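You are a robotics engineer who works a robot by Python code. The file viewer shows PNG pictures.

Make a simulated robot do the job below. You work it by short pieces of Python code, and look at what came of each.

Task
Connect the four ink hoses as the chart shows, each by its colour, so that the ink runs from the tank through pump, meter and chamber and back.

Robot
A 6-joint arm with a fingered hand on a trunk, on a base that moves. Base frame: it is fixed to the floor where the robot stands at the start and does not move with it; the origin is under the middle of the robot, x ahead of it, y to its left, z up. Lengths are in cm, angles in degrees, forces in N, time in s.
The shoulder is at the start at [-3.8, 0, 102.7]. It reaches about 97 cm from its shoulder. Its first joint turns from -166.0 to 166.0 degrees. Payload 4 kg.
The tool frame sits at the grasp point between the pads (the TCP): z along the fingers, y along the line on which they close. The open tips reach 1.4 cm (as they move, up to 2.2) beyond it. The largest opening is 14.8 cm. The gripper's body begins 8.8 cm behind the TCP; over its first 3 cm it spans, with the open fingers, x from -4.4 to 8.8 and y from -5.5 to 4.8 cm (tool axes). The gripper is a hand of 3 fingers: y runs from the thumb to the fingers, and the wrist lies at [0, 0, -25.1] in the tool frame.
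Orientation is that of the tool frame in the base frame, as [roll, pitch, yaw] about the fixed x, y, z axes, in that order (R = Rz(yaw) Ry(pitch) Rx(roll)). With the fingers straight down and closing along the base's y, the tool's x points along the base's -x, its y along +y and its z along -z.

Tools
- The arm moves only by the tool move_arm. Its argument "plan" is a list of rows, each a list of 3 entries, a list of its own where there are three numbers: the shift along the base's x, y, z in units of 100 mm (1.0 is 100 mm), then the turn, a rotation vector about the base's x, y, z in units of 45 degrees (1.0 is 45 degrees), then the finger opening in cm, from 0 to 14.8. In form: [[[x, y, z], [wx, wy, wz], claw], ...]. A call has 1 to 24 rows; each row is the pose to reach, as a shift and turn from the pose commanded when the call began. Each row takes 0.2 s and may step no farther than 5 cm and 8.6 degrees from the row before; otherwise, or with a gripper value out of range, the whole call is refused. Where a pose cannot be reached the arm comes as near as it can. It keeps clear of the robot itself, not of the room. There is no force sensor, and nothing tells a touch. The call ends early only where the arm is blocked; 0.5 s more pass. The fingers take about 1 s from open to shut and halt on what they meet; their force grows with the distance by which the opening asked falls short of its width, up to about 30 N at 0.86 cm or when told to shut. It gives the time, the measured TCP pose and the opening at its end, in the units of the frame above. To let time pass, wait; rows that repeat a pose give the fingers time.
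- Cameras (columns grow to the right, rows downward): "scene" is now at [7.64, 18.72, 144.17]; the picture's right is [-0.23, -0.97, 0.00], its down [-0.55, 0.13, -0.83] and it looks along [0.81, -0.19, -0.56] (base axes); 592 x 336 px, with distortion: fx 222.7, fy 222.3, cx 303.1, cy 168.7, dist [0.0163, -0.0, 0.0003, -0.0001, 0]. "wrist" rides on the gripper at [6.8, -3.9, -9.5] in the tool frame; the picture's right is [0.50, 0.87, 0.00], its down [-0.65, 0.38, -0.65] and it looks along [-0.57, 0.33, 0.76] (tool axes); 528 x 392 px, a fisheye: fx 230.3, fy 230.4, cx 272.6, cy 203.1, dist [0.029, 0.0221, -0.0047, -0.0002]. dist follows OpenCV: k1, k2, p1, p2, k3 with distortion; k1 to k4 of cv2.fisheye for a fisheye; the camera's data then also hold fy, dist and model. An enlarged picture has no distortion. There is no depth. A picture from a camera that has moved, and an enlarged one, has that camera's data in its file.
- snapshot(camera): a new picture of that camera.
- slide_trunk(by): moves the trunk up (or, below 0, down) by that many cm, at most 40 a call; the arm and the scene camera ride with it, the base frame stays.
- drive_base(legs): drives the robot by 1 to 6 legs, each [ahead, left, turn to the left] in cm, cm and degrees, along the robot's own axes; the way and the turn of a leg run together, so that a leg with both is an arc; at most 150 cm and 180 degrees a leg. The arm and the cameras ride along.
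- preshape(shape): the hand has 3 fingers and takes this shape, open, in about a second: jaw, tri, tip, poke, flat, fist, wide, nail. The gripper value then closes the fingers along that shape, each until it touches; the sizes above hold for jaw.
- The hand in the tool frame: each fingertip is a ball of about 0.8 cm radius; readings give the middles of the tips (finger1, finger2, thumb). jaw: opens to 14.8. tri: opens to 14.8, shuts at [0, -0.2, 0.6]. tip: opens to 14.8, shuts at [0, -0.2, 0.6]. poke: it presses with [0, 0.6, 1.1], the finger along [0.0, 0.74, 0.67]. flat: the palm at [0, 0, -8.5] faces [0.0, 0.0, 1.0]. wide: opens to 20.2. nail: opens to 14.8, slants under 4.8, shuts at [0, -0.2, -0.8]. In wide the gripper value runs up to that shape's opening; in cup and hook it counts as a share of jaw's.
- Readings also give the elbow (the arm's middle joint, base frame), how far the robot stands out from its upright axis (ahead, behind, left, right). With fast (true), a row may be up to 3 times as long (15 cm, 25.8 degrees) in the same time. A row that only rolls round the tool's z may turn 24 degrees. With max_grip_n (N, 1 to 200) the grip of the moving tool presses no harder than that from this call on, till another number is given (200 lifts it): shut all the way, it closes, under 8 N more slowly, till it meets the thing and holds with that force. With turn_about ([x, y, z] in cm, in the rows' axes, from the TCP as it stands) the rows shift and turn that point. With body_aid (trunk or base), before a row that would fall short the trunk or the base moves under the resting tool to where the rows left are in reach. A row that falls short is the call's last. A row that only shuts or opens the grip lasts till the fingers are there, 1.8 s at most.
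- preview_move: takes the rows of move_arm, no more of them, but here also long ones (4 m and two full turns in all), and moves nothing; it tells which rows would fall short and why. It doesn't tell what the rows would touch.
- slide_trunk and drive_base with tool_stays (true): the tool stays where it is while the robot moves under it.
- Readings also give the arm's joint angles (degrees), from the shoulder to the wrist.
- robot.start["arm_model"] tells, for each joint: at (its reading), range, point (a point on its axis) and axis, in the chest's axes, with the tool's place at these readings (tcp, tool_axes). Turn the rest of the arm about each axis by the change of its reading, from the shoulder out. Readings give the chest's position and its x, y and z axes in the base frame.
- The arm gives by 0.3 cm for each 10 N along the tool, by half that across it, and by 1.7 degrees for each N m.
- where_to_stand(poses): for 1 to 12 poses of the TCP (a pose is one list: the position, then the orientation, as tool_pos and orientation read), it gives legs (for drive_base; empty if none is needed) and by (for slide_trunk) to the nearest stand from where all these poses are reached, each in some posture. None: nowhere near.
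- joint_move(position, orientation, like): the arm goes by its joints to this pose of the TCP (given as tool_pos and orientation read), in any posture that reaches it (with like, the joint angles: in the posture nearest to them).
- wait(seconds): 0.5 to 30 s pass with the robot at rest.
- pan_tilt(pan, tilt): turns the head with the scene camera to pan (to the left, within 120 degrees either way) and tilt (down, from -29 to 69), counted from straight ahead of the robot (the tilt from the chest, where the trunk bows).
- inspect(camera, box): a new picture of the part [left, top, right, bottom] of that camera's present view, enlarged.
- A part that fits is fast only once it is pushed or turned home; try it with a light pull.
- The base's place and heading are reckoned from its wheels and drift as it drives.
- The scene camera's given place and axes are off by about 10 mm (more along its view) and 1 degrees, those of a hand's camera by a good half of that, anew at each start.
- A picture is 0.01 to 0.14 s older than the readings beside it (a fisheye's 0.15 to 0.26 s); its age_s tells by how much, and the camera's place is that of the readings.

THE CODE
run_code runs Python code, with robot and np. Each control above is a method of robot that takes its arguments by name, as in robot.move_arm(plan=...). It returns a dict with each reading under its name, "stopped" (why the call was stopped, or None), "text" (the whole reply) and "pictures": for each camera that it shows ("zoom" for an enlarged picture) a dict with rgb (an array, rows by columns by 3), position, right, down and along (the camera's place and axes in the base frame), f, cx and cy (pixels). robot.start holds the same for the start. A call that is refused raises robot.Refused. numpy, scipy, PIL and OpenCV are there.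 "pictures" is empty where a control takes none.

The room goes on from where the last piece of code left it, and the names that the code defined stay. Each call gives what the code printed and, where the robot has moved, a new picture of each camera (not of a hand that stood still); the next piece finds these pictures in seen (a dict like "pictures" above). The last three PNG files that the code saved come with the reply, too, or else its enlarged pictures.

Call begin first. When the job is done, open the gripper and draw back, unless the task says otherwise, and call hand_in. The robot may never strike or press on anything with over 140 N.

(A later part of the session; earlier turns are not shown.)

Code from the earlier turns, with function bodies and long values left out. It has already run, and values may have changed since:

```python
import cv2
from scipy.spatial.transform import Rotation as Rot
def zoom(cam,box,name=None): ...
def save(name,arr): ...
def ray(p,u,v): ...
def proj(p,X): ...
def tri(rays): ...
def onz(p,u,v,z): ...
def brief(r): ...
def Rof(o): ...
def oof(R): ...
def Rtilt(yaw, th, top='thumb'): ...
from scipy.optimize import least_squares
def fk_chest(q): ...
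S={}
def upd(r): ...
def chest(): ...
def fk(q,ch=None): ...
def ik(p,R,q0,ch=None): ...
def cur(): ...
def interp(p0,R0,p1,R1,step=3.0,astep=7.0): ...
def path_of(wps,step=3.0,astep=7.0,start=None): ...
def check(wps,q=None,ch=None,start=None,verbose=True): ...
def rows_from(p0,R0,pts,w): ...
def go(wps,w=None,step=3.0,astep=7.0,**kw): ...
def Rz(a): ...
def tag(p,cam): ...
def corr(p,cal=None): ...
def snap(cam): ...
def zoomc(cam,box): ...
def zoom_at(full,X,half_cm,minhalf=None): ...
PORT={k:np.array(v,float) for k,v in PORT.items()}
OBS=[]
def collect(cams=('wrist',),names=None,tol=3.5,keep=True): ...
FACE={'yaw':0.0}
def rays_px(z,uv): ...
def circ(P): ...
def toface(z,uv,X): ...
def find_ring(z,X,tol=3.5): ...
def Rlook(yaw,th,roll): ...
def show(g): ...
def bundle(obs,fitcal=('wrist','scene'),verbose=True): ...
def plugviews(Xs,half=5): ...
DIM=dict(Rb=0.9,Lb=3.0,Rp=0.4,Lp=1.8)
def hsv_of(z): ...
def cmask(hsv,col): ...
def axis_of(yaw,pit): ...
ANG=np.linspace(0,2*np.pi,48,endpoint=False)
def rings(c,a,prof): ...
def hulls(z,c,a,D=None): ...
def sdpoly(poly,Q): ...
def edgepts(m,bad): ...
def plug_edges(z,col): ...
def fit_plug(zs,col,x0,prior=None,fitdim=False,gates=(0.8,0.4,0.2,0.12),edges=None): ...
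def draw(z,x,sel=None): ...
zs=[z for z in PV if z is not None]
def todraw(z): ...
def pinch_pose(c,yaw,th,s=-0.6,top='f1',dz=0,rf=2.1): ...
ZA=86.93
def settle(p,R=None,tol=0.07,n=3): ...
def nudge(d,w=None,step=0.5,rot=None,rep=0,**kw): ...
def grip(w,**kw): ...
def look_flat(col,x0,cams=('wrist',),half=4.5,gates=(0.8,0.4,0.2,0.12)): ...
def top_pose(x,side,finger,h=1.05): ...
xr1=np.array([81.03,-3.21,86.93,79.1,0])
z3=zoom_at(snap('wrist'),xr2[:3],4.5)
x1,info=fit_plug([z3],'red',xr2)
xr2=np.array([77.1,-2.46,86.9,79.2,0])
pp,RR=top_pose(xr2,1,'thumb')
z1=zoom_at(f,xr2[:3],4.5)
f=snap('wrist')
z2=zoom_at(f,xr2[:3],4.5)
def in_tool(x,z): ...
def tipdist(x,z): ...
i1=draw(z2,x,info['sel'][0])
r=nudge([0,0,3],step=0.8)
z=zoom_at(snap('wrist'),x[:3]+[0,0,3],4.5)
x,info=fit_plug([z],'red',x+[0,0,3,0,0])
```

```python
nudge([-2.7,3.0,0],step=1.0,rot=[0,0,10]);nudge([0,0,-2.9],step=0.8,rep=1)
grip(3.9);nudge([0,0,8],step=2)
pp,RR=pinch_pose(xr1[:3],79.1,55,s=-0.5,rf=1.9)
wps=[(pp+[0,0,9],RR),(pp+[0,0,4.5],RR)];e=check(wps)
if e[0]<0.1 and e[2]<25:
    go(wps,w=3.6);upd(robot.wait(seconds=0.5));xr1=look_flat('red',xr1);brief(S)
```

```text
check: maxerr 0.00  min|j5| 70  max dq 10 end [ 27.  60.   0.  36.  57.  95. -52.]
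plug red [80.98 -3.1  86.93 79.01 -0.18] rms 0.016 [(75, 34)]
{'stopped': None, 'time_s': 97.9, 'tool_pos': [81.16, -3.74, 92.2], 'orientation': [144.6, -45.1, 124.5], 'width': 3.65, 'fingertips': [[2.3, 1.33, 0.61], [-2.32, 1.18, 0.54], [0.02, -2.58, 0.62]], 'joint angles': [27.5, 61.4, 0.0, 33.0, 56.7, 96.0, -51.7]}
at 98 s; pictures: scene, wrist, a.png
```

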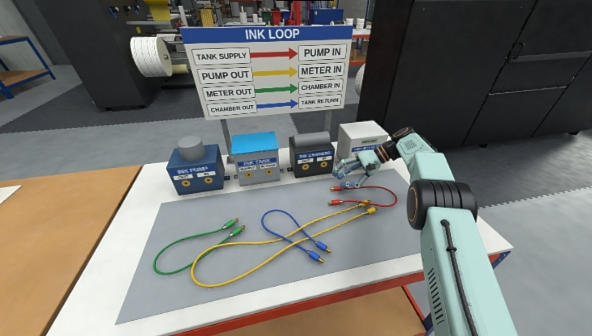

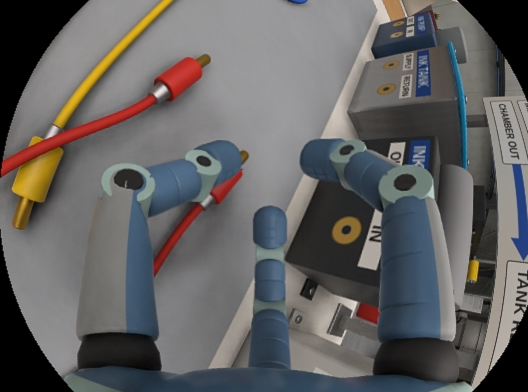

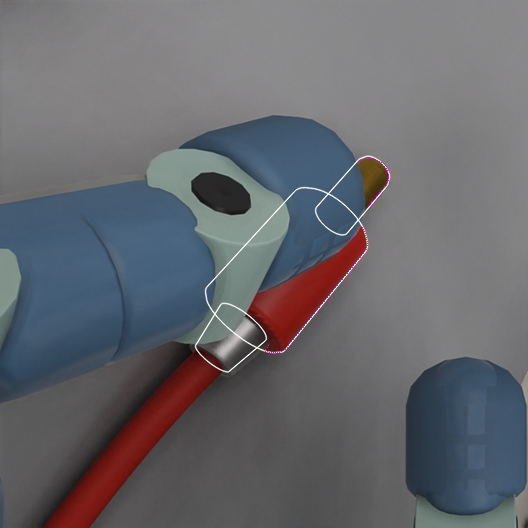

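```python
TH=55
pp,RR=pinch_pose([81.0,-3.15,ZA],79.05,TH,s=-0.45,rf=1.67,dz=-0.03)
go([(pp+[0,0,1.5],RR)],w=3.2,step=1.5);settle(pp+[0,0,0.28],RR,tol=0.1);brief(S)
z1=zoom_at(snap('wrist'),xr1[:3],4.5);i1=todraw(z1)
grip(2.4);nudge([0,0,-0.28],rep=1);brief(S)
r=grip(1.0,max_grip_n=15);brief(S)
z=zoom_at(snap('wrist'),xr1[:3],4.5)
x,info=fit_plug([z],'red',xr1);print(x,info['rms'],info['n']);tipdist(x,z)
save('a.png',np.hstack([i1,draw(z,x,info['sel'][0])]))
save('b.png',zoom_at(snap('scene'),x[:3],6)['rgb'])
```

```text
{'stopped': None, 'time_s': 100.8, 'tool_pos': [80.9, -3.38, 88.39], 'orientation': [144.4, -45.7, 124.4], 'width': 3.21, 'fingertips': [[2.08, 1.18, 0.66], [-2.0, 1.15, 0.58], [0.0, -2.29, 0.52]], 'joint angles': [27.0, 63.4, 0.0, 35.7, 56.8, 93.2, -54.9]}
{'stopped': None, 'time_s': 103.3, 'tool_pos': [80.89, -3.77, 87.95], 'orientation': [144.3, -45.3, 124.4], 'width': 2.41, 'fingertips': [[1.12, 0.61, 0.32], [-1.39, 0.87, 0.51], [-0.03, -1.72, 0.41]], 'joint angles': [27.1, 63.7, 0.0, 35.5, 56.7, 92.9, -55.3]}
{'stopped': None, 'time_s': 104.2, 'tool_pos': [80.92, -3.78, 87.95], 'orientation': [144.2, -45.3, 124.7], 'width': 2.21, 'fingertips': [[0.9, 0.5, 0.19], [-1.26, 0.99, 0.39], [0.06, -1.57, 0.4]], 'joint angles': [27.1, 63.8, 0.0, 35.4, 56.8, 92.9, -55.4]}
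[81.02 -3.24 87.07 80.72 -1.  ] 0.026022169236350312 [(49, 39)]
  f1 axial 0.17 radial 1.62  f2 axial -0.61 radial 1.48  th axial -0.61 radial 1.40 | plug in tool [-0.35 -0.21  0.95] [0.49 0.26 0.83]
at 104 s; pictures: scene, wrist, a.png, b.png
```

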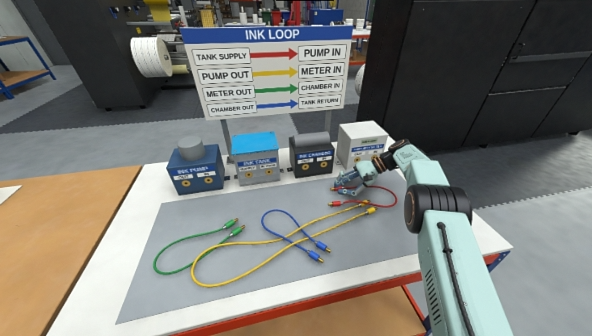

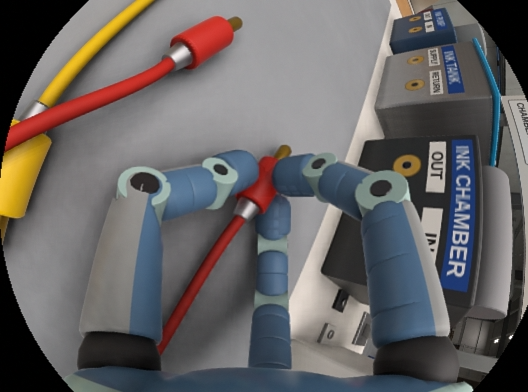

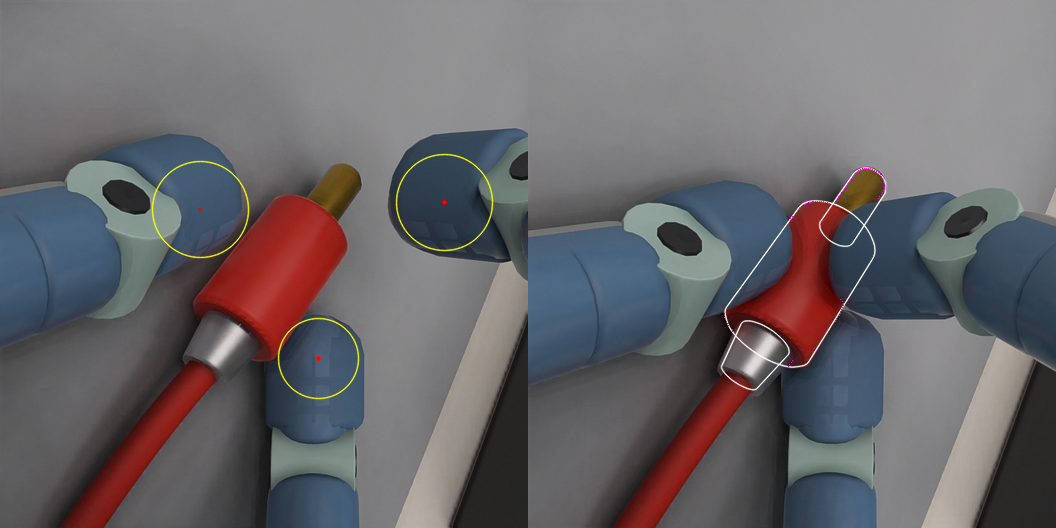

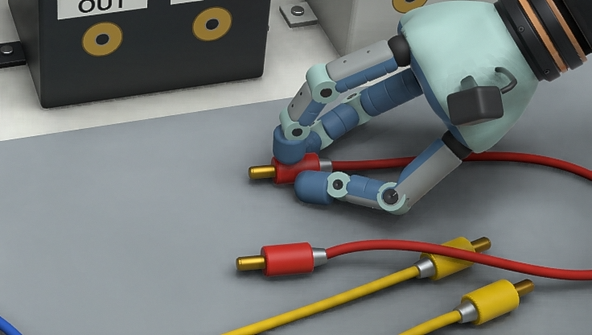

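```python
print(pp)
HOLD={}
def look_held(col,both=True,half=3.6,gates=(0.6,0.3,0.15,0.1),out='a.png',extra=None):
    p,R=cur();c=p+R@HOLD['c'];a=R@HOLD['a']
    x0=np.r_[c,np.degrees(np.arctan2(a[1],a[0])),np.degrees(np.arcsin(a[2]))]
    z=zoom_at(snap('wrist'),c+0.8*a,half)
    x,info=fit_plug([z],col,x0,gates=gates)
    print('held',x,'rms %.3f'%info['rms'],info['n']);tipdist(x,z)
    HOLD['c'],HOLD['a']=in_tool(x,z)
    ims=[draw(z,x,info['sel'][0])]
    if both:
        z2=zoom_at(snap('scene'),c,5)
        if z2 is not None:
            im=z2['rgb'][:,128:-129];ims.append(cv2.resize(im,(528,528),interpolation=cv2.INTER_CUBIC))
    save(out,np.hstack(ims))
    return x,z
HOLD['c'],HOLD['a']=in_tool(x,z)
nudge([0,0,6],step=0.8);upd(robot.wait(seconds=0.7));brief(S)
x,z=look_held('red')
```

```text
[80.92 -3.59 87.92]
{'stopped': None, 'time_s': 107.0, 'tool_pos': [81.39, -3.77, 93.65], 'orientation': [144.3, -44.9, 124.4], 'width': 2.14, 'fingertips': [[0.79, 0.44, 0.31], [-1.3, 0.8, 0.37], [0.0, -1.71, 0.47]], 'joint angles': [27.5, 60.4, 0.0, 32.8, 57.0, 96.3, -50.6]}
held [ 80.64  -3.76  93.54  79.43 -11.59] rms 0.036 [(59, 51)]
  f1 axial 0.75 radial 1.11  f2 axial 0.15 radial 2.19  th axial 0.21 radial 1.12 | plug in tool [ 0.22 -0.72 -0.05] [0.35 0.19 0.92]
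at 107 s; pictures: scene, wrist, a.png
```

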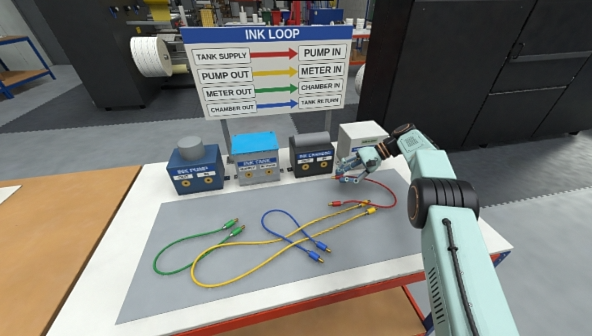

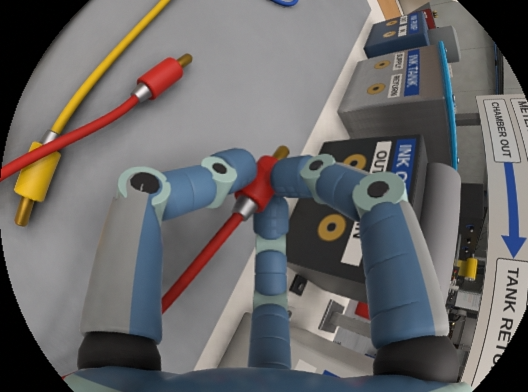

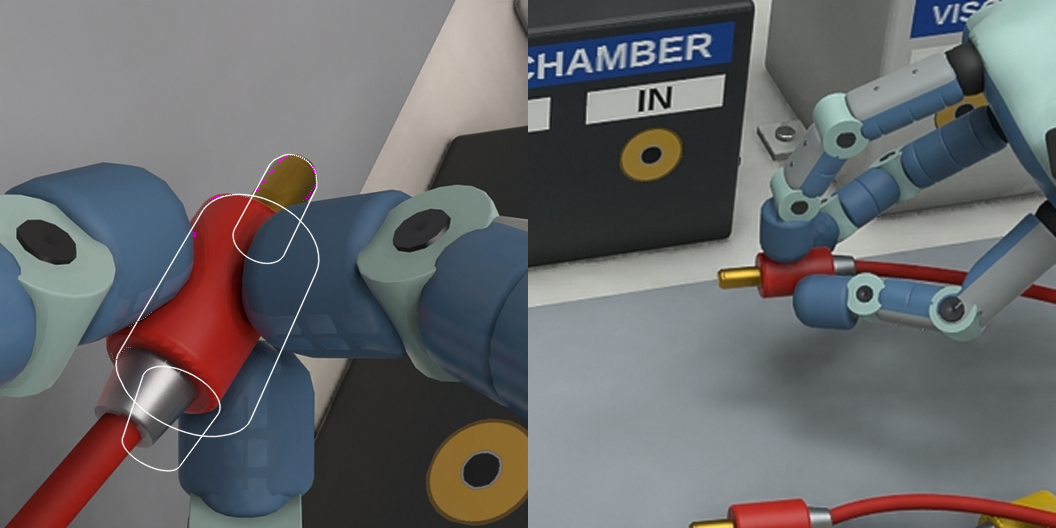

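```python
def maskview(z,col):
    hsv=hsv_of(z);im=np.zeros_like(z['rgb'])
    im[cmask(hsv,col)]=(255,0,0);im[cmask(hsv,'gold')]=(255,255,0);im[cmask(hsv,'finger')]=(0,0,255)
    for P in plug_edges(z,col):
        for u,v in P.astype(int): im[v,u]=(255,255,255)
    return im
z2=zoom_at(snap('scene'),x[:3],5)
save('a.png',np.hstack([maskview(z,'red'),cv2.resize(maskview(z2,'red')[:,128:-129],(528,528))]))
hsv=hsv_of(z)
for uv in [(150,210),(300,280),(250,450),(170,390),(130,400),(200,120),(290,175),(200,350),(120,350)]: print(uv,hsv[uv[1],uv[0]])
```

```text
(150, 210) [105 105 129]
(300, 280) [105 109  84]
(250, 450) [105  90 110]
(170, 390) [  0   6 118]
(130, 400) [150   2 111]
(200, 120) [135   4 141]
(290, 175) [ 20 195 107]
(200, 350) [  1 189 167]
(120, 350) [  0 147  80]
at 107 s; pictures: a.png
```

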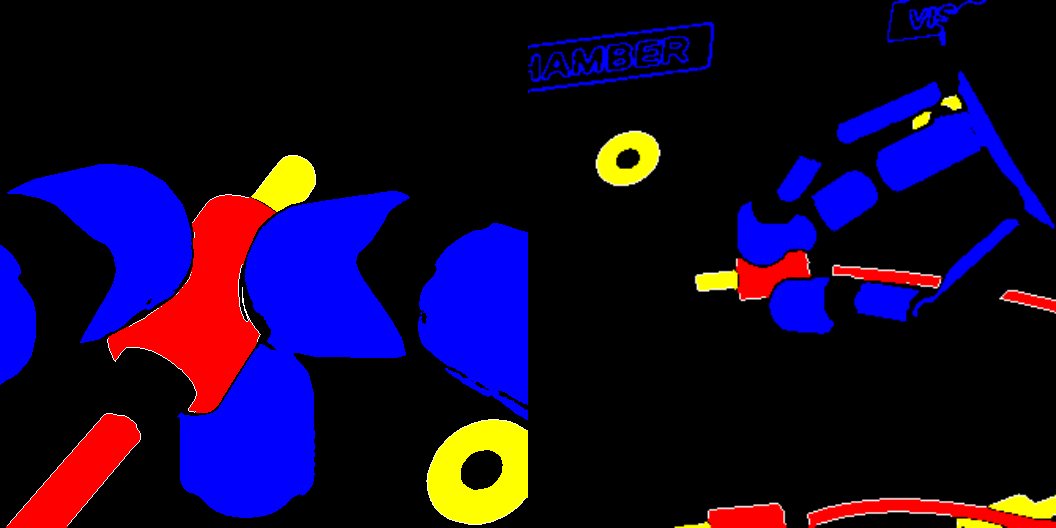

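```python
def edge_all(m,minlen=25):
    cs,_=cv2.findContours(m.astype(np.uint8),cv2.RETR_EXTERNAL,cv2.CHAIN_APPROX_NONE)
    cs=[c for c in cs if len(c)>minlen]
    if not cs: return np.zeros((0,2),int)
    P=np.vstack(cs)[:,0,:];H,Wd=m.shape
    return P[(P[:,0]>1)&(P[:,0]<Wd-2)&(P[:,1]>1)&(P[:,1]<H-2)]
def near(m,P,k):
    return (cv2.dilate(m.astype(np.uint8),cv2.getStructuringElement(cv2.MORPH_ELLIPSE,(k,k)))>0)[P[:,1],P[:,0]]
def opn(m,k): return cv2.morphologyEx(m.astype(np.uint8),cv2.MORPH_OPEN,np.ones((k,k),np.uint8))>0
def edges2(z,col,s):
    hsv=hsv_of(z);b=cmask(hsv,col);g=opn(cmask(hsv,'gold'),3);fi=opn(cmask(hsv,'finger'),5 if s>40 else 3)
    k=int(max(5,2*round(0.11*s)+1))
    if col=='yellow':
        P=edge_all(b|g)[::2];nf=near(fi,P,k);P=P.astype(float);return dict(b=P[~nf],bo=P[nf],g=P[~nf],go=P[nf])
    P=edge_all(b)[::2];Q=edge_all(g)[::2]
    nf=near(fi,P,k);ng=near(g,P,7);qf=near(fi,Q,k);qb=near(b,Q,7)
    return dict(b=P[~nf&~ng].astype(float),bo=P[nf].astype(float),g=Q[~qf&~qb].astype(float),go=Q[qf].astype(float))
def fit2(zs,col,x0,prior=None,gates=(0.5,0.3,0.15,0.08),free2d=0.25):
    x=np.r_[np.array(x0,float),np.zeros(2*len(zs))]
    sc=[z['f']/((x[:3]-z['position'])@z['along']) for z in zs];E=[edges2(z,col,s) for z,s in zip(zs,sc)]
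    def H(x,i):
        return [h+x[5+2*i:7+2*i]*sc[i] for h in hulls(zs[i],x[:3],axis_of(x[3],x[4]))]
    for gate in gates:
        sel=[]
        for i,(e,s) in enumerate(zip(E,sc)):
            hb,hp,hf=H(x,i);D=lambda h,P: sdpoly(h,P)/s if len(P) else np.zeros(0)
            db,df,dp=D(hb,e['b']),D(hf,e['b']),D(hp,e['b'])
            kf=(np.abs(df)<gate)&(db<-0.06)&(np.abs(df)<np.abs(db))&(zs[i]['cam']=='wrist')
            kb=(np.abs(db)<gate)&(df>0.05)&~kf&((dp>0.05)|(col!='yellow'))&(np.abs(db)<np.abs(df))
            dg=D(hp,e['g']);gb=D(hb,e['g']);kg=(np.abs(dg)<gate)&(gb>0.04)
            if col=='yellow': kg&=np.abs(dg)<np.abs(gb);kb&=np.abs(db)<np.abs(dp)
            ko=(D(hb,e['bo'])<gate)&((D(hp,e['bo'])>0.1)|(col!='yellow'))&(D(hf,e['bo'])>0.05)
            sel.append((e['b'][kb],e['g'][kg],e['b'][kf],e['bo'][ko]))
        def f(x):
            out=[]
            for i,(q,s) in enumerate(zip(sel,sc)):
                hb,hp,hf=H(x,i);D=lambda h,P: sdpoly(h,P) if len(P) else np.zeros(0)
                sg=np.hypot(0.02,0.7/s)
                out+=[(D(hb,q[0])+.5)/s/sg,(D(hp,q[1])+.5)/s/sg,0.6*(D(hf,q[2])-1)/s/sg,np.maximum(D(hb,q[3])+.5,0)/s/sg]
            out=np.concatenate(out);out=np.sign(out)*np.sqrt(2*(np.sqrt(1+out**2)-1))
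            off=x[5:].reshape(-1,2)/np.array([[0.001 if z['cam']=='wrist' else free2d] for z in zs])
            return np.r_[out/4,off.ravel(),prior(x) if prior else []]
        r=least_squares(f,x,x_scale=[1,1,1,20,20]+[1]*(len(x)-5),max_nfev=30);x=r.x
    n=sum(len(a) for q in sel for a in q[:3])
    return x[:5],dict(sel=sel,off=x[5:].reshape(-1,2),hulls=[H(x,i) for i in range(len(zs))],rms=float(np.sqrt((r.fun[:-2*len(zs)]**2).sum()*16/max(n,1))),n=[[len(a) for a in q] for q in sel],sd=np.sqrt(np.diag(np.linalg.pinv(r.jac.T@r.jac)))[:5])
def draw2(z,info,i):
    im=z['rgb'].copy()
    for h in info['hulls'][i]: cv2.polylines(im,[(h*8).astype(np.int32)],True,(255,255,255),1,cv2.LINE_AA,3)
    for P,c in zip(info['sel'][i][:3],[(255,0,255),(255,0,255),(0,255,255)]):
        for u,v in P.astype(int): im[v,u]=c
    return im
def sq(im):
    if im.shape[0]==im.shape[1]: return im
    m=(im.shape[1]-im.shape[0])//2;return cv2.resize(im[:,m:m+im.shape[0]],(528,528),interpolation=cv2.INTER_CUBIC)
def look_held(col,both=True,half=3.6,gates=(0.5,0.3,0.15,0.08),out='a.png',usescene=True):
    p,R=cur();c=p+R@HOLD['c'];a=R@HOLD['a']
    x0=np.r_[c,np.degrees(np.arctan2(a[1],a[0])),np.degrees(np.arcsin(a[2]))]
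    zs=[zoom_at(snap('wrist'),c+0.8*a,half)];z2=zoom_at(snap('scene'),c,5) if both else None
    if z2 is not None and usescene: zs.append(z2)
    T=p+np.array(S['fingertips'])@R.T
    def prior(x):
        a=axis_of(x[3],x[4]);V=T-x[:3];d=np.linalg.norm(V-np.outer(V@a,a),axis=1)
        return [(d[1]-d[2])/0.12,(d[1]+d[2]-2.9)/0.25,(x[3]-x0[3])/10,(x[4]-x0[4])/10]
    x,info=fit2(zs,col,x0,prior,gates)
    print('held',x,'rms %.2f'%info['rms'],info['n'],'sd',info['sd'],'off',info['off'][-1]);tipdist(x,zs[0])
    HOLD['c'],HOLD['a']=in_tool(x,zs[0])
    ims=[sq(draw2(z,info,i)) for i,z in enumerate(zs)]
    if z2 is not None and not usescene: ims.append(sq(z2['rgb']))
    save(out,np.hstack(ims))
    return x,zs[0]
HOLD['c']=np.array([-0.35,-0.21,0.95]);HOLD['a']=np.array([0.49,0.26,0.83]);HOLD['a']/=np.linalg.norm(HOLD['a'])
x,z=look_held('red',usescene=False,out='b.png')
x,z=look_held('red')
```

```text
held [81.36 -3.12 92.27 80.8  -1.67] rms 1.14 [[47, 48, 41, 182]] sd [0.05 0.04 0.07 0.67 0.8 ] off [-0. -0.]
  f1 axial 0.08 radial 1.95  f2 axial -0.81 radial 1.58  th axial -0.71 radial 1.40 | plug in tool [-0.58 -0.52  1.31] [0.49 0.25 0.83]
held [81.34 -3.13 92.29 80.7  -1.72] rms 0.96 [[49, 50, 40, 185], [12, 21, 0, 12]] sd [0.05 0.04 0.06 0.64 0.75] off [ 0.1  -0.17]
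  f1 axial 0.09 radial 1.93  f2 axial -0.79 radial 1.59  th axial -0.70 radial 1.38 | plug in tool [-0.57 -0.53  1.29] [0.49 0.25 0.83]
at 107 s; pictures: b.png, a.png
```

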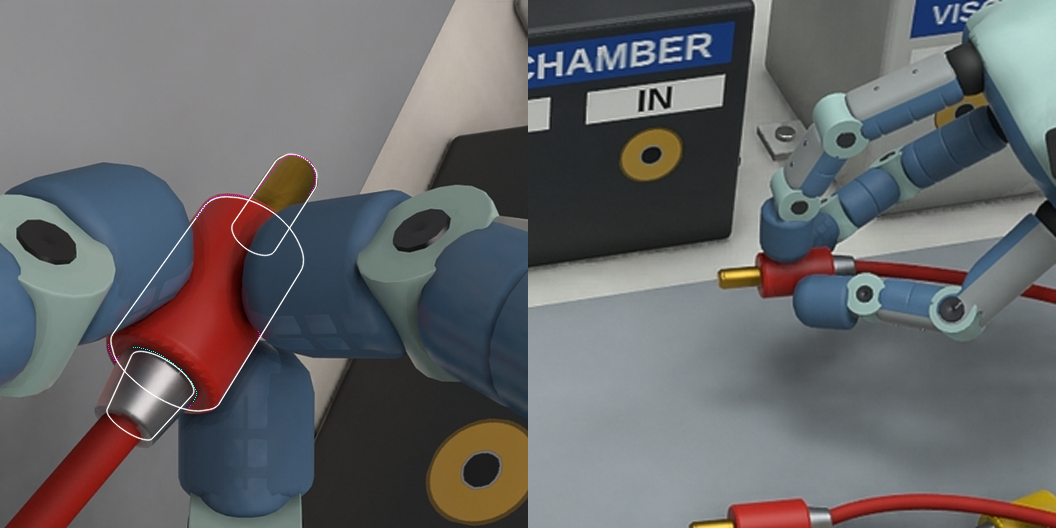

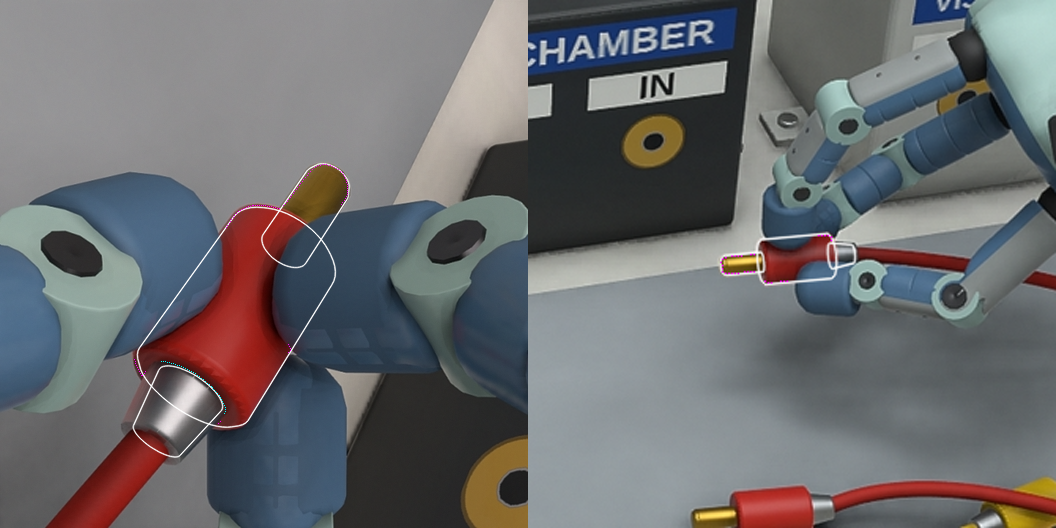

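```python
DIM.update(Rf=0.5,Rf2=0.36,Lf=0.85)
def hulls(z,c,a,D=None):
    D={**DIM,**(D or {})};h=D['Lb']/2;Rb=D['Rb'];Rp=D['Rp'];t=h+D['Lp'];out=[]
    for prof in ([(-h,Rb-.08),(-h+.08,Rb),(h-.08,Rb),(h,Rb-.08)],[(h,Rp),(t-.17,Rp),(t-.05,Rp-.05),(t,Rp-.17)],[(-h,D['Rf']),(-h-D['Lf'],D['Rf2'])]):
        P=proj(z,rings(c,a,prof));i=cv2.convexHull(P.astype(np.float32),returnPoints=False)[:,0];out.append(P[i])
    return out
ims=[]
for Rf in (0.5,0.55,0.58,0.62):
    DIM['Rf']=Rf
    xx,info=fit2([z1],'red',xr1);print(Rf,xx,info['rms'],info['n'])
    if Rf in(0.55,0.62): ims.append(cv2.resize(draw2(z1,info,0)[140:420,130:410],(600,600),interpolation=cv2.INTER_CUBIC))
save('a.png',np.hstack(ims))
```

```text
0.5 [80.92 -3.22 87.05 78.12 -1.39] 0.641420717012951 [[126, 50, 33, 31]]
0.55 [80.93 -3.23 87.04 78.43 -0.96] 0.6466856604098408 [[126, 50, 38, 31]]
0.58 [80.92 -3.24 87.05 78.6  -0.71] 0.6551827515740795 [[124, 50, 40, 31]]
0.62 [80.92 -3.25 87.05 78.83 -0.36] 0.7307568527481851 [[122, 50, 40, 31]]
at 107 s; pictures: a.png
```

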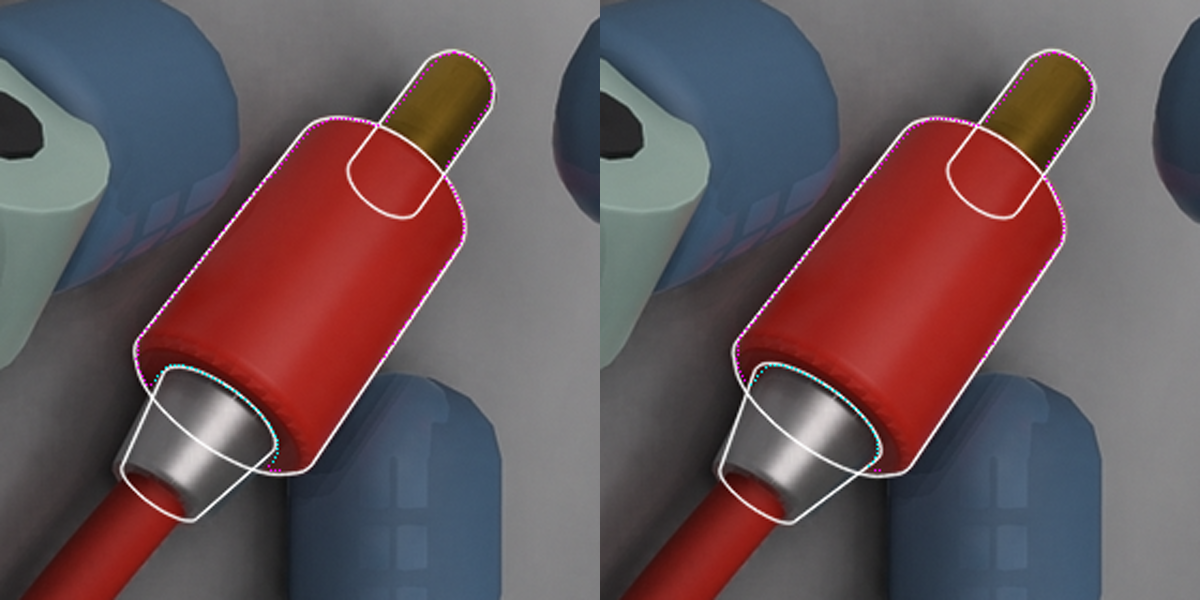

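```python
DIM.update(Rb=0.888,Lb=2.78,Rp=0.38,Lp=1.6,Rf=0.6,Rf2=0.42)
x,z=look_held('red')
LT=DIM['Lb']/2+DIM['Lp']
def pose_for(tip,yaw,pit=0,Rref=None):
    # tool pose that puts the held plug's tip at 'tip' with its axis along yaw/pit
    R=Rtilt(yaw,TH,'f1') if Rref is None else Rref
    a=R@HOLD['a'];b=axis_of(yaw,pit);v=np.cross(a,b);s=np.linalg.norm(v)
    if s>1e-9: R=Rot.from_rotvec(v/s*np.arctan2(s,a@b)).as_matrix()@R
    return np.array(tip,float)-R@(HOLD['c']+LT*HOLD['a']),R
N=axis_of(FACE['yaw'],0)
wps=[pose_for([82,5,96],75),pose_for([83,22,96],55),pose_for([85,36,95],25),pose_for(PORT['pumpIN']-7*N+[0,0,1.5],FACE['yaw'])]
e=check(wps+[pose_for(PORT['pumpIN']+1.6*N,FACE['yaw'])])
if e[0]<0.1 and e[2]<25:
    go(wps,step=2,astep=5);upd(robot.wait(seconds=0.7));brief(S)
    x,z=look_held('red',usescene=False)
```

```text
held [81.37 -3.12 92.22 80.7  -1.33] rms 0.74 [[45, 51, 54, 183], [7, 23, 0, 14]] sd [0.05 0.03 0.06 0.58 0.71] off [ 0.16 -0.19]
  f1 axial 0.09 radial 1.99  f2 axial -0.80 radial 1.58  th axial -0.71 radial 1.43 | plug in tool [-0.62 -0.53  1.34] [0.5  0.25 0.83]
check: maxerr 2.89  min|j5| 5  max dq 103 end [-34.  51.   0.  56. 107. -35. -33.]
at 107 s; pictures: a.png
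```

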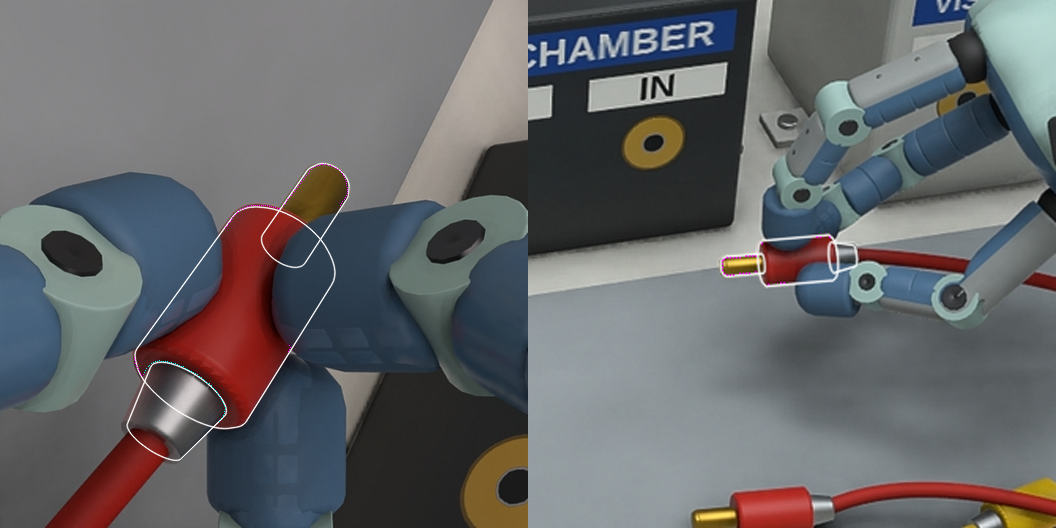

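```python
def pose2(tip,yaw,pit=0): return pose_for(tip,yaw,pit,Rtilt(yaw,TH+pit,'f1'))
wps=[pose2([82,5,96],75,-10),pose2([82,22,95],45,-28),pose2([84,38,94],5,-28),pose2(PORT['pumpIN']-7*N+[0,0,1.5],FACE['yaw'])]
e=check(wps+[pose2(PORT['pumpIN']+1.6*N,FACE['yaw'])])
if e[0]<0.1 and e[2]<25:
    go(wps,step=2,astep=5);upd(robot.wait(seconds=0.7));brief(S)
    x,z=look_held('red',usescene=False)
```

```text
check: maxerr 0.00  min|j5| 35  max dq 17 end [-33.  51.   0.  56. -73.  35. 147.]
{'stopped': None, 'time_s': 114.6, 'tool_pos': [82.61, 43.44, 94.13], 'orientation': [143.5, -45.8, 41.9], 'width': 2.16, 'fingertips': [[0.76, 0.53, 0.25], [-1.43, 0.89, 0.47], [-0.06, -1.57, 0.4]], 'joint angles': [-38.7, 38.9, 0.0, 78.4, -86.2, 38.1, 165.7]}
held [83.06 43.36 92.86 -1.27  0.24] rms 0.64 [[48, 52, 52, 151]] sd [0.04 0.04 0.06 0.6  0.74] off [ 0. -0.]
  f1 axial 0.27 radial 1.89  f2 axial -0.58 radial 1.45  th axial -0.53 radial 1.45 | plug in tool [-0.71 -0.35  1.09] [0.51 0.24 0.82]
at 115 s; pictures: scene, wrist, a.png
```

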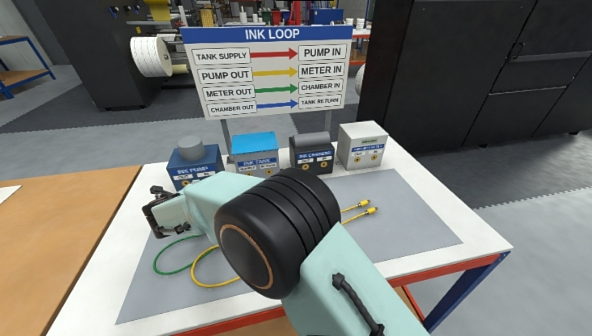

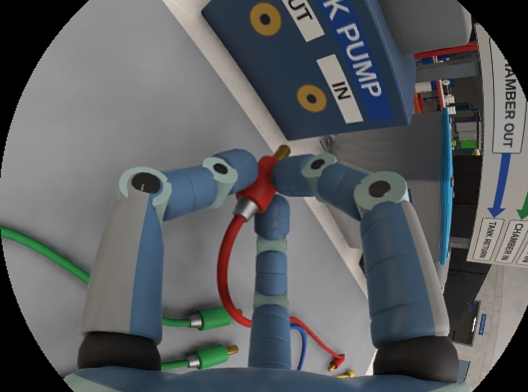

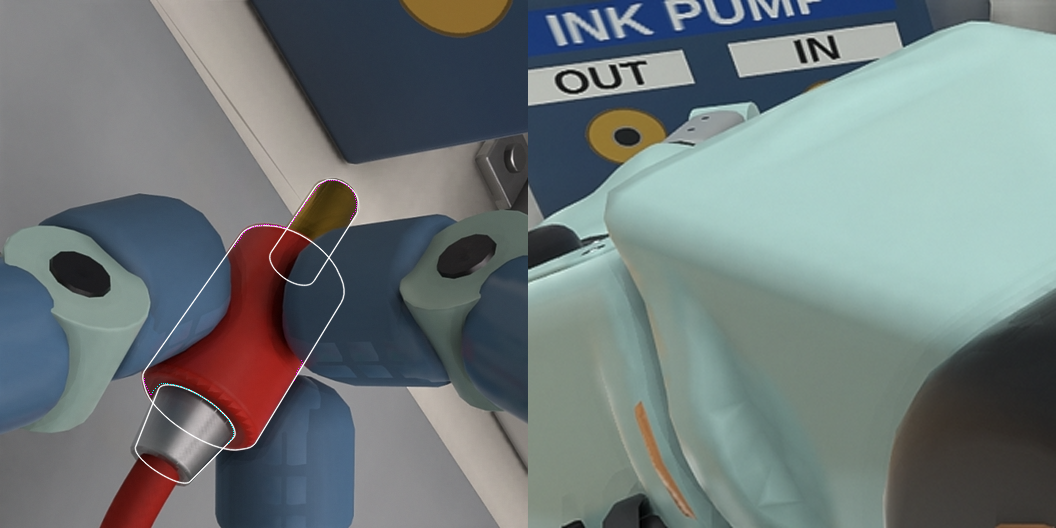

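```python
for o in [o for o in OBS if o['p']['cam']=='wrist'][::8]:
    p,R=o['p']['tool'];print(R.T@(o['p']['position']-p),(R.T@o['p']['along']).round(4).tolist())
def ring_obs(k,half=2.6,tol=2.5):
    z=zoom_at(snap('wrist'),PORT[k],half)
    if z is None: return None
    b=find_ring(z,PORT[k],tol)
    return None if b is None else (z,b)
def port_fix(k,obs,zsd=0.15):
    P0=PORT[k].copy()
    def f(X):
        out=[np.cross(X-z['position'],rays_px(z,[b['uv']])[0])/0.07 for z,b in obs]
        return np.r_[np.concatenate(out),(X-P0)/[0.6,0.6,zsd]]
    r=least_squares(f,P0);X=r.x
    rr=[circ(toface(z,b['c'],X)[0])[1] for z,b in obs];rh=[b['hole'][1]*q/b['r'] for (z,b),q in zip(obs,rr) if 'hole' in b]
    print(k,X,'sd',np.sqrt(np.diag(np.linalg.inv(r.jac.T@r.jac))),'res',np.linalg.norm(r.fun[:-3].reshape(-1,3),axis=1)*0.07,'ring r',np.round(rr,3).tolist(),np.round(rh,3).tolist())
    return X
k='pumpIN';obs=[ring_obs(k)]
for d in ([0,-5,3],[1,4,-0.5],[2,1,-3.5]):
    nudge(d,step=1.5,rep=1);upd(robot.wait(seconds=0.5));obs.append(ring_obs(k))
obs=[o for o in obs if o];X=port_fix(k,obs,zsd=0.5)
save('b.png',np.hstack([o[0]['rgb'] for o in obs[-2:]]))
x,z=look_held('red',both=False);print('tip',x[:3]+LT*axis_of(x[3],x[4]))
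```

```text
[ 6.89 -3.96 -9.28] [-0.5664, 0.325, 0.7574]
[ 6.7  -3.84 -9.29] [-0.5655, 0.3275, 0.757]
[ 6.99 -4.05 -9.5 ] [-0.5654, 0.3288, 0.7565]
[ 6.84 -3.95 -9.21] [-0.5663, 0.3295, 0.7555]
[ 6.55 -4.1  -9.24] [-0.5648, 0.3274, 0.7574]
[ 6.89 -3.88 -9.31] [-0.5671, 0.3273, 0.7559]
pumpIN [93.3  42.9  91.43] sd [0.19 0.08 0.15] res [0.08 0.03 0.08 0.11] ring r [1.365, 1.357, 1.36, 1.346] [0.519, 0.517, 0.518, 0.509]
held [86.27 43.43 92.09 -0.37  1.18] rms 0.63 [[42, 10, 51, 158]] sd [0.05 0.05 0.08 0.99 1.46] off [0. 0.]
  f1 axial -0.07 radial 1.87  f2 axial -0.73 radial 1.45  th axial -0.73 radial 1.51 | plug in tool [-0.44 -0.33  1.2 ] [0.53 0.23 0.82]
tip [89.25 43.41 92.15]
at 119 s; pictures: scene, wrist, b.png, a.png
```

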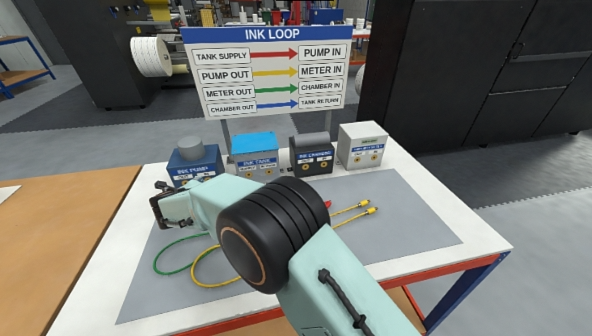

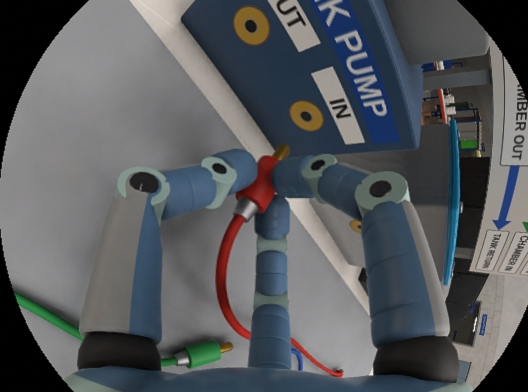

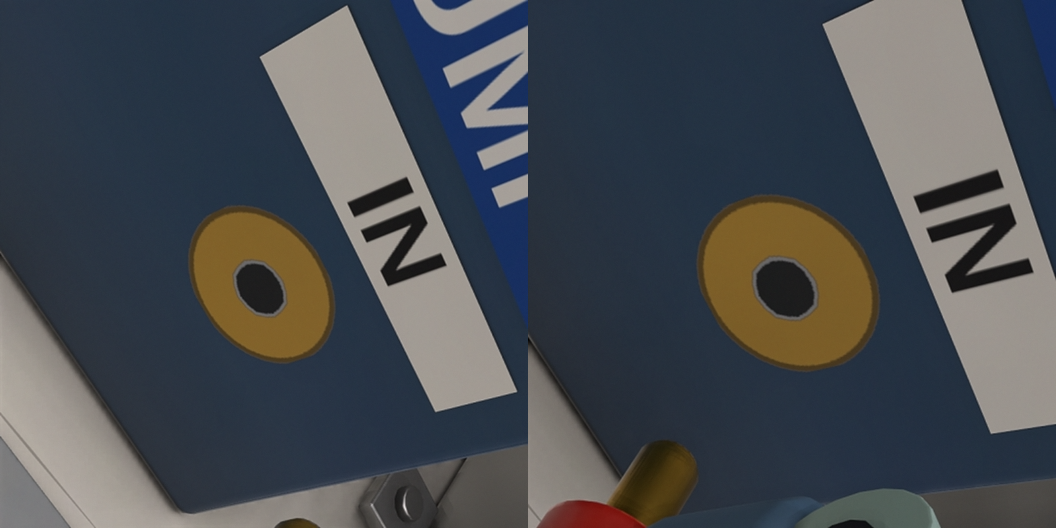

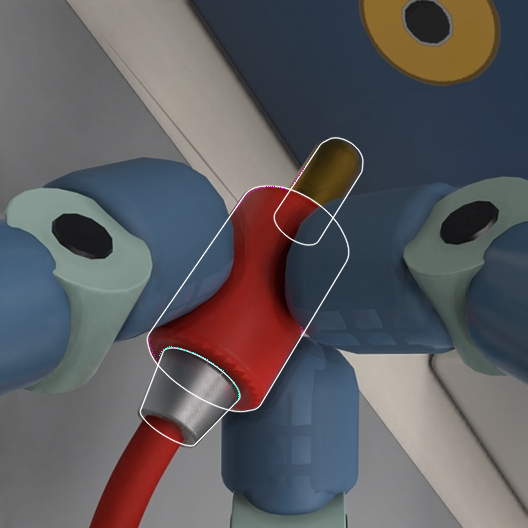

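```python
from scipy.ndimage import map_coordinates,gaussian_filter1d
cc_=[];rr_=[]
for o in OBS:
    if o['p']['cam']=='wrist':
        p,R=o['p']['tool'];cc_.append(R.T@(o['p']['position']-p));rr_.append(R.T@np.stack([o['p'][a] for a in('right','down','along')],1))
cc_=np.unique(np.round(cc_,4),axis=0);CT=cc_.mean(0);RT=Rot.from_matrix(rr_).mean().as_matrix();print(CT,cc_.std(0),len(cc_))
def tag(p,cam):
    p=dict(p);p['cam']=cam;A=np.stack([p['right'],p['down'],p['along']],1)
    if cam=='wrist':
        R=Rot.from_matrix(A@RT.T).as_matrix();p['Rm']=R;p['tool']=(np.array(p['position'])-R@CT,R)
    else: p['Rm']=A;p['tool']=cur()
    return p
def face_axes():
    a=np.radians(FACE['yaw']);return np.array([np.cos(a),np.sin(a),0]),np.array([-np.sin(a),np.cos(a),0]),np.array([0,0,1.])
def profiles(z,C,rs,n=96):
    _,e1,e2=face_axes();an=np.linspace(0,2*np.pi,n,endpoint=False);U=np.cos(an)[:,None]*e1+np.sin(an)[:,None]*e2
    uv=proj(z,(C+U[:,None,:]*rs[None,:,None]).reshape(-1,3))
    V=np.stack([map_coordinates(z['rgb'][...,i].astype(float),[uv[:,1],uv[:,0]],order=1) for i in range(3)],1).reshape(n,len(rs),3)
    return an,V
for z,b in obs[-2:]:
    rs=np.arange(0.3,1.6,0.02);an,V=profiles(z,b['C'],rs);m=V.mean(0)
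    print([(round(r,2),)+tuple(v.round().astype(int).tolist()) for r,v in zip(rs.tolist(),m) if r<0.62 or 1.18<r<1.5])
```

```text
[ 6.78 -3.91 -9.31] [0.12 0.1  0.11] 12
[(0.3, 30, 29, 30), (0.32, 30, 29, 30), (0.34, 29, 29, 30), (0.36, 29, 29, 30), (0.38, 29, 29, 29), (0.4, 30, 30, 30), (0.42, 35, 35, 35), (0.44, 56, 55, 55), (0.46, 87, 85, 83), (0.48, 105, 99, 93), (0.5, 107, 96, 79), (0.52, 111, 92, 60), (0.54, 121, 95, 50), (0.56, 127, 97, 45), (0.58, 128, 98, 43), (0.6, 128, 98, 42), (1.18, 129, 98, 42), (1.2, 129, 97, 42), (1.22, 129, 97, 42), (1.24, 128, 98, 42), (1.26, 128, 98, 44), (1.28, 121, 93, 45), (1.3, 99, 76, 36), (1.32, 79, 60, 28), (1.34, 74, 57, 30), (1.36, 72, 58, 35), (1.38, 70, 60, 45), (1.4, 62, 60, 57), (1.42, 47, 53, 61), (1.44, 40, 51, 65), (1.46, 39, 52, 67), (1.48, 38, 52, 68)]
[(0.3, 28, 28, 29), (0.32, 28, 28, 29), (0.34, 28, 28, 29), (0.36, 28, 28, 29), (0.38, 28, 28, 28), (0.4, 29, 29, 29), (0.42, 37, 37, 37), (0.44, 62, 61, 61), (0.46, 91, 89, 88), (0.48, 101, 96, 90), (0.5, 102, 89, 69), (0.52, 110, 88, 52), (0.54, 120, 92, 44), (0.56, 122, 93, 41), (0.58, 123, 93, 40), (0.6, 123, 93, 40), (1.18, 123, 94, 40), (1.2, 123, 94, 40), (1.22, 123, 94, 40), (1.24, 123, 94, 41), (1.26, 118, 91, 43), (1.28, 98, 75, 35), (1.3, 76, 58, 28), (1.32, 70, 55, 29), (1.34, 70, 55, 32), (1.36, 68, 57, 41), (1.38, 60, 58, 54), (1.4, 44, 51, 60), (1.42, 37, 49, 63), (1.44, 36, 49, 65), (1.46, 36, 49, 65), (1.48, 36, 49, 65)]
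at 119 s; pictures: none, as the robot has not moved
```

```python
RG=1.291
def ring_precise(z,X):
    n,e1,e2=face_axes();C=np.array(X,float);o=z['position']
    # coarse: slide a ring template over the rectified gold mask
    g=np.arange(-3.2,3.2001,0.05);A,B=np.meshgrid(g,g);uv=proj(z,C+A.reshape(-1,1)*e1+B.reshape(-1,1)*e2)
    gm=map_coordinates(cmask(hsv_of(z),'gold').astype(float),[uv[:,1],uv[:,0]],order=0).reshape(A.shape).astype(np.float32)
    t=np.arange(-1.7,1.7001,0.05);rr=np.hypot(*np.meshgrid(t,t));K=np.where((rr>0.55)&(rr<1.33),1.,np.where(rr>1.45,-0.7*(rr<1.7),-0.3*(rr<0.45))).astype(np.float32)
    sc=cv2.matchTemplate(gm,K,cv2.TM_CCORR);j,i=np.unravel_index(sc.argmax(),sc.shape);C=C+(g[i]+1.7)*e1+(g[j]+1.7)*e2
    for it,hw in enumerate((0.2,0.1,0.07)):
        rs=np.arange(RG-hw,RG+hw,0.004);an,V=profiles(z,C,rs,144)
        Y=V[...,0]+V[...,1];_,Vi=profiles(z,C,np.array([RG-hw-0.04]),144);Vi=Vi[:,0]
        gold=(Vi[:,0]>1.9*Vi[:,2])&(Vi[:,1]>0.62*Vi[:,0])&(Vi[:,1]<0.9*Vi[:,0])
        y0=Vi[:,0]+Vi[:,1];thr=0.79*y0;P=[]
        for a,y,th,ok in zip(an,Y,thr,gold):
            b=np.nonzero(y<th)[0]
            if ok and len(b) and b[0]>0:
                k=b[0];r=rs[k-1]+0.004*(y[k-1]-th)/(y[k-1]-y[k]);P.append([r*np.cos(a),r*np.sin(a)])
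        P=np.array(P)
        if len(P)<25: return None
        s=least_squares(lambda q:np.linalg.norm(P-q[:2],axis=1)-q[2],[0,0,RG],loss='cauchy',f_scale=0.012)
        C=C+s.x[0]*e1+s.x[1]*e2;Cpl=C.copy();C=o+(C-o)*RG/s.x[2]
    return dict(C=C,n=int((np.abs(s.fun)<0.025).sum()),rms=float(np.median(np.abs(s.fun))),uv=proj(z,C)[0])
for z,b in obs: print(ring_precise(z,PORT['pumpIN']))
def finger_zone(z):
    p,R=z['tool'];m=np.zeros(z['rgb'].shape[:2],np.uint8)
    for t,az in zip(S['fingertips'],(30,150,-90)):
        t=np.array(t);e=np.array([np.cos(np.radians(az)),np.sin(np.radians(az)),0])
        for f in np.linspace(-0.05,1.5,8):
            X=p+R@(t+f*(1.45*e+[0,0,-1.7]));u,v=proj(z,X)[0];s=z['f']/((X-z['position'])@z['along'])
            cv2.circle(m,(int(u),int(v)),int(1.22*s),1,-1)
    return m>0
def edges2(z,col,s):
    hsv=hsv_of(z);b=cmask(hsv,col);g=opn(cmask(hsv,'gold'),3);fi=opn(cmask(hsv,'finger'),5 if s>40 else 3)&finger_zone(z)
    if 'ringmask' in z: g&=~z['ringmask']
    k=int(max(5,2*round(0.11*s)+1));rm=z.get('ringmask',np.zeros_like(b))
    if col=='yellow':
        P=edge_all((b|g)&~rm)[::2];P=P[~near(rm,P,7)];nf=near(fi,P,k);P=P.astype(float);return dict(b=P[~nf],bo=P[nf],g=P[~nf],go=P[nf])
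    P=edge_all(b)[::2];Q=edge_all(g)[::2]
    nf=near(fi,P,k);ng=near(g,P,7);qf=near(fi,Q,k);qb=near(b|rm,Q,7)
    return dict(b=P[~nf&~ng].astype(float),bo=P[nf].astype(float),g=Q[~qf&~qb].astype(float),go=Q[qf].astype(float))
def ringpoly(z,C,r):
    _,e1,e2=face_axes();return proj(z,C+r*(np.cos(ANG)[:,None]*e1+np.sin(ANG)[:,None]*e2))
def held_x(p,R):
    c=p+R@HOLD['c'];a=R@HOLD['a'];return np.r_[c,np.degrees(np.arctan2(a[1],a[0])),np.degrees(np.arcsin(a[2]))]
def fit_held(z,col,gates=(0.4,0.25,0.15,0.08),stick=None):
    p,R=z['tool'];x0=held_x(p,R);T=p+np.array(S['fingertips'])@R.T
    def prior(x):
        a=axis_of(x[3],x[4]);V=T-x[:3];d=np.linalg.norm(V-np.outer(V@a,a),axis=1)
        out=[(d[1]-d[2])/0.15,(d[1]+d[2]-2.9)/0.3,(x[3]-x0[3])/8,(x[4]-x0[4])/8]
        if stick: out+=list((x[:3]-x0[:3])/stick)+list((x[3:5]-x0[3:5])/(stick*15))
        return out
    return fit2([z],col,x0,prior,gates)
def relook(k,col,stick=None,update=True,out='a.png',quiet=False):
    full=snap('wrist');x0=held_x(*full['tool']);n,e1,e2=face_axes()
    zr=zoom_at(full,PORT[k],2.4);rp=ring_precise(zr,PORT[k]);C=rp['C'] if rp else PORT[k]
    z=zoom_at(full,x0[:3]+1.0*axis_of(*x0[3:]),3.6)
    m=np.zeros(z['rgb'].shape[:2],np.uint8);cv2.fillPoly(m,[ringpoly(z,C,1.45).astype(np.int32)],1);z['ringmask']=m>0
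    x,info=fit_held(z,col,stick=stick);tip=x[:3]+LT*axis_of(x[3],x[4]);d=C-tip
    if update: HOLD['c'],HOLD['a']=in_tool(x,z)
    print('gap %.2f left %.2f up %.2f | yaw %.1f pit %.1f'%(d@n,d@e1,d@e2,x[3]-FACE['yaw'],x[4]),'| ring',C,rp and rp['n'],'| fit %.2f'%info['rms'],info['n'][0],'in tool',in_tool(x,z)[0],'tool',z['tool'][0])
    im=draw2(z,info,0);im2=zr['rgb'].copy()
    for zz,ii in((z,im),(zr,im2)):
        for r in (RG,0.445): cv2.polylines(ii,[(ringpoly(zz,C,r)*8).astype(np.int32)],True,(0,255,0),1,cv2.LINE_AA,3)
    save(out,np.hstack([im,zr['rgb']]))
    return dict(d=d,x=x,C=C,tip=tip,z=z,zr=zr,rp=rp,gap=d@n)
def align(m,gap,turn=True):
    n,e1,e2=face_axes();a=axis_of(*m['x'][3:]);v=np.cross(a,n);rot=np.degrees(v) if turn and np.degrees(np.linalg.norm(v))>0.8 else np.zeros(3)
    arm=m['tip']-m['z']['tool'][0];d=m['d']-gap*n-np.cross(np.radians(rot),arm)
    nudge(d,rot=rot,step=0.6,rep=1);upd(robot.wait(seconds=0.5))
PORT['pumpIN']=np.array([93.3,42.9,91.35])
m=relook('pumpIN','red',out='b.png');align(m,2.2);m=relook('pumpIN','red')
```

```text
{'C': array([93.22, 42.84, 91.43]), 'n': 144, 'rms': 0.0016175170561245622, 'uv': array([245.74, 304.  ])}
{'C': array([93.31, 42.87, 91.38]), 'n': 144, 'rms': 0.001821042240822579, 'uv': array([277.85, 306.3 ])}
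{'C': array([93.27, 42.98, 91.41]), 'n': 144, 'rms': 0.0015693664767918447, 'uv': array([259.92, 288.38])}
{'C': array([93.46, 42.86, 91.43]), 'n': 144, 'rms': 0.0017942262503739537, 'uv': array([256.97, 288.31])}
gap 4.19 left -0.34 up -0.59 | yaw 2.0 pit 0.4 | ring [93.47 42.86 91.43] 144 | fit 0.75 [43, 63, 52, 151] in tool [-0.43 -0.34  1.2 ] tool [85.61 43.34 93.12]
gap 2.32 left -0.02 up -0.08 | yaw -0.0 pit -0.2 | ring [93.38 43.02 91.37] 144 | fit 0.93 [44, 62, 51, 155] in tool [-0.43 -0.34  1.19] tool [87.39 43.23 92.58]
at 121 s; pictures: scene, wrist, b.png, a.png
```

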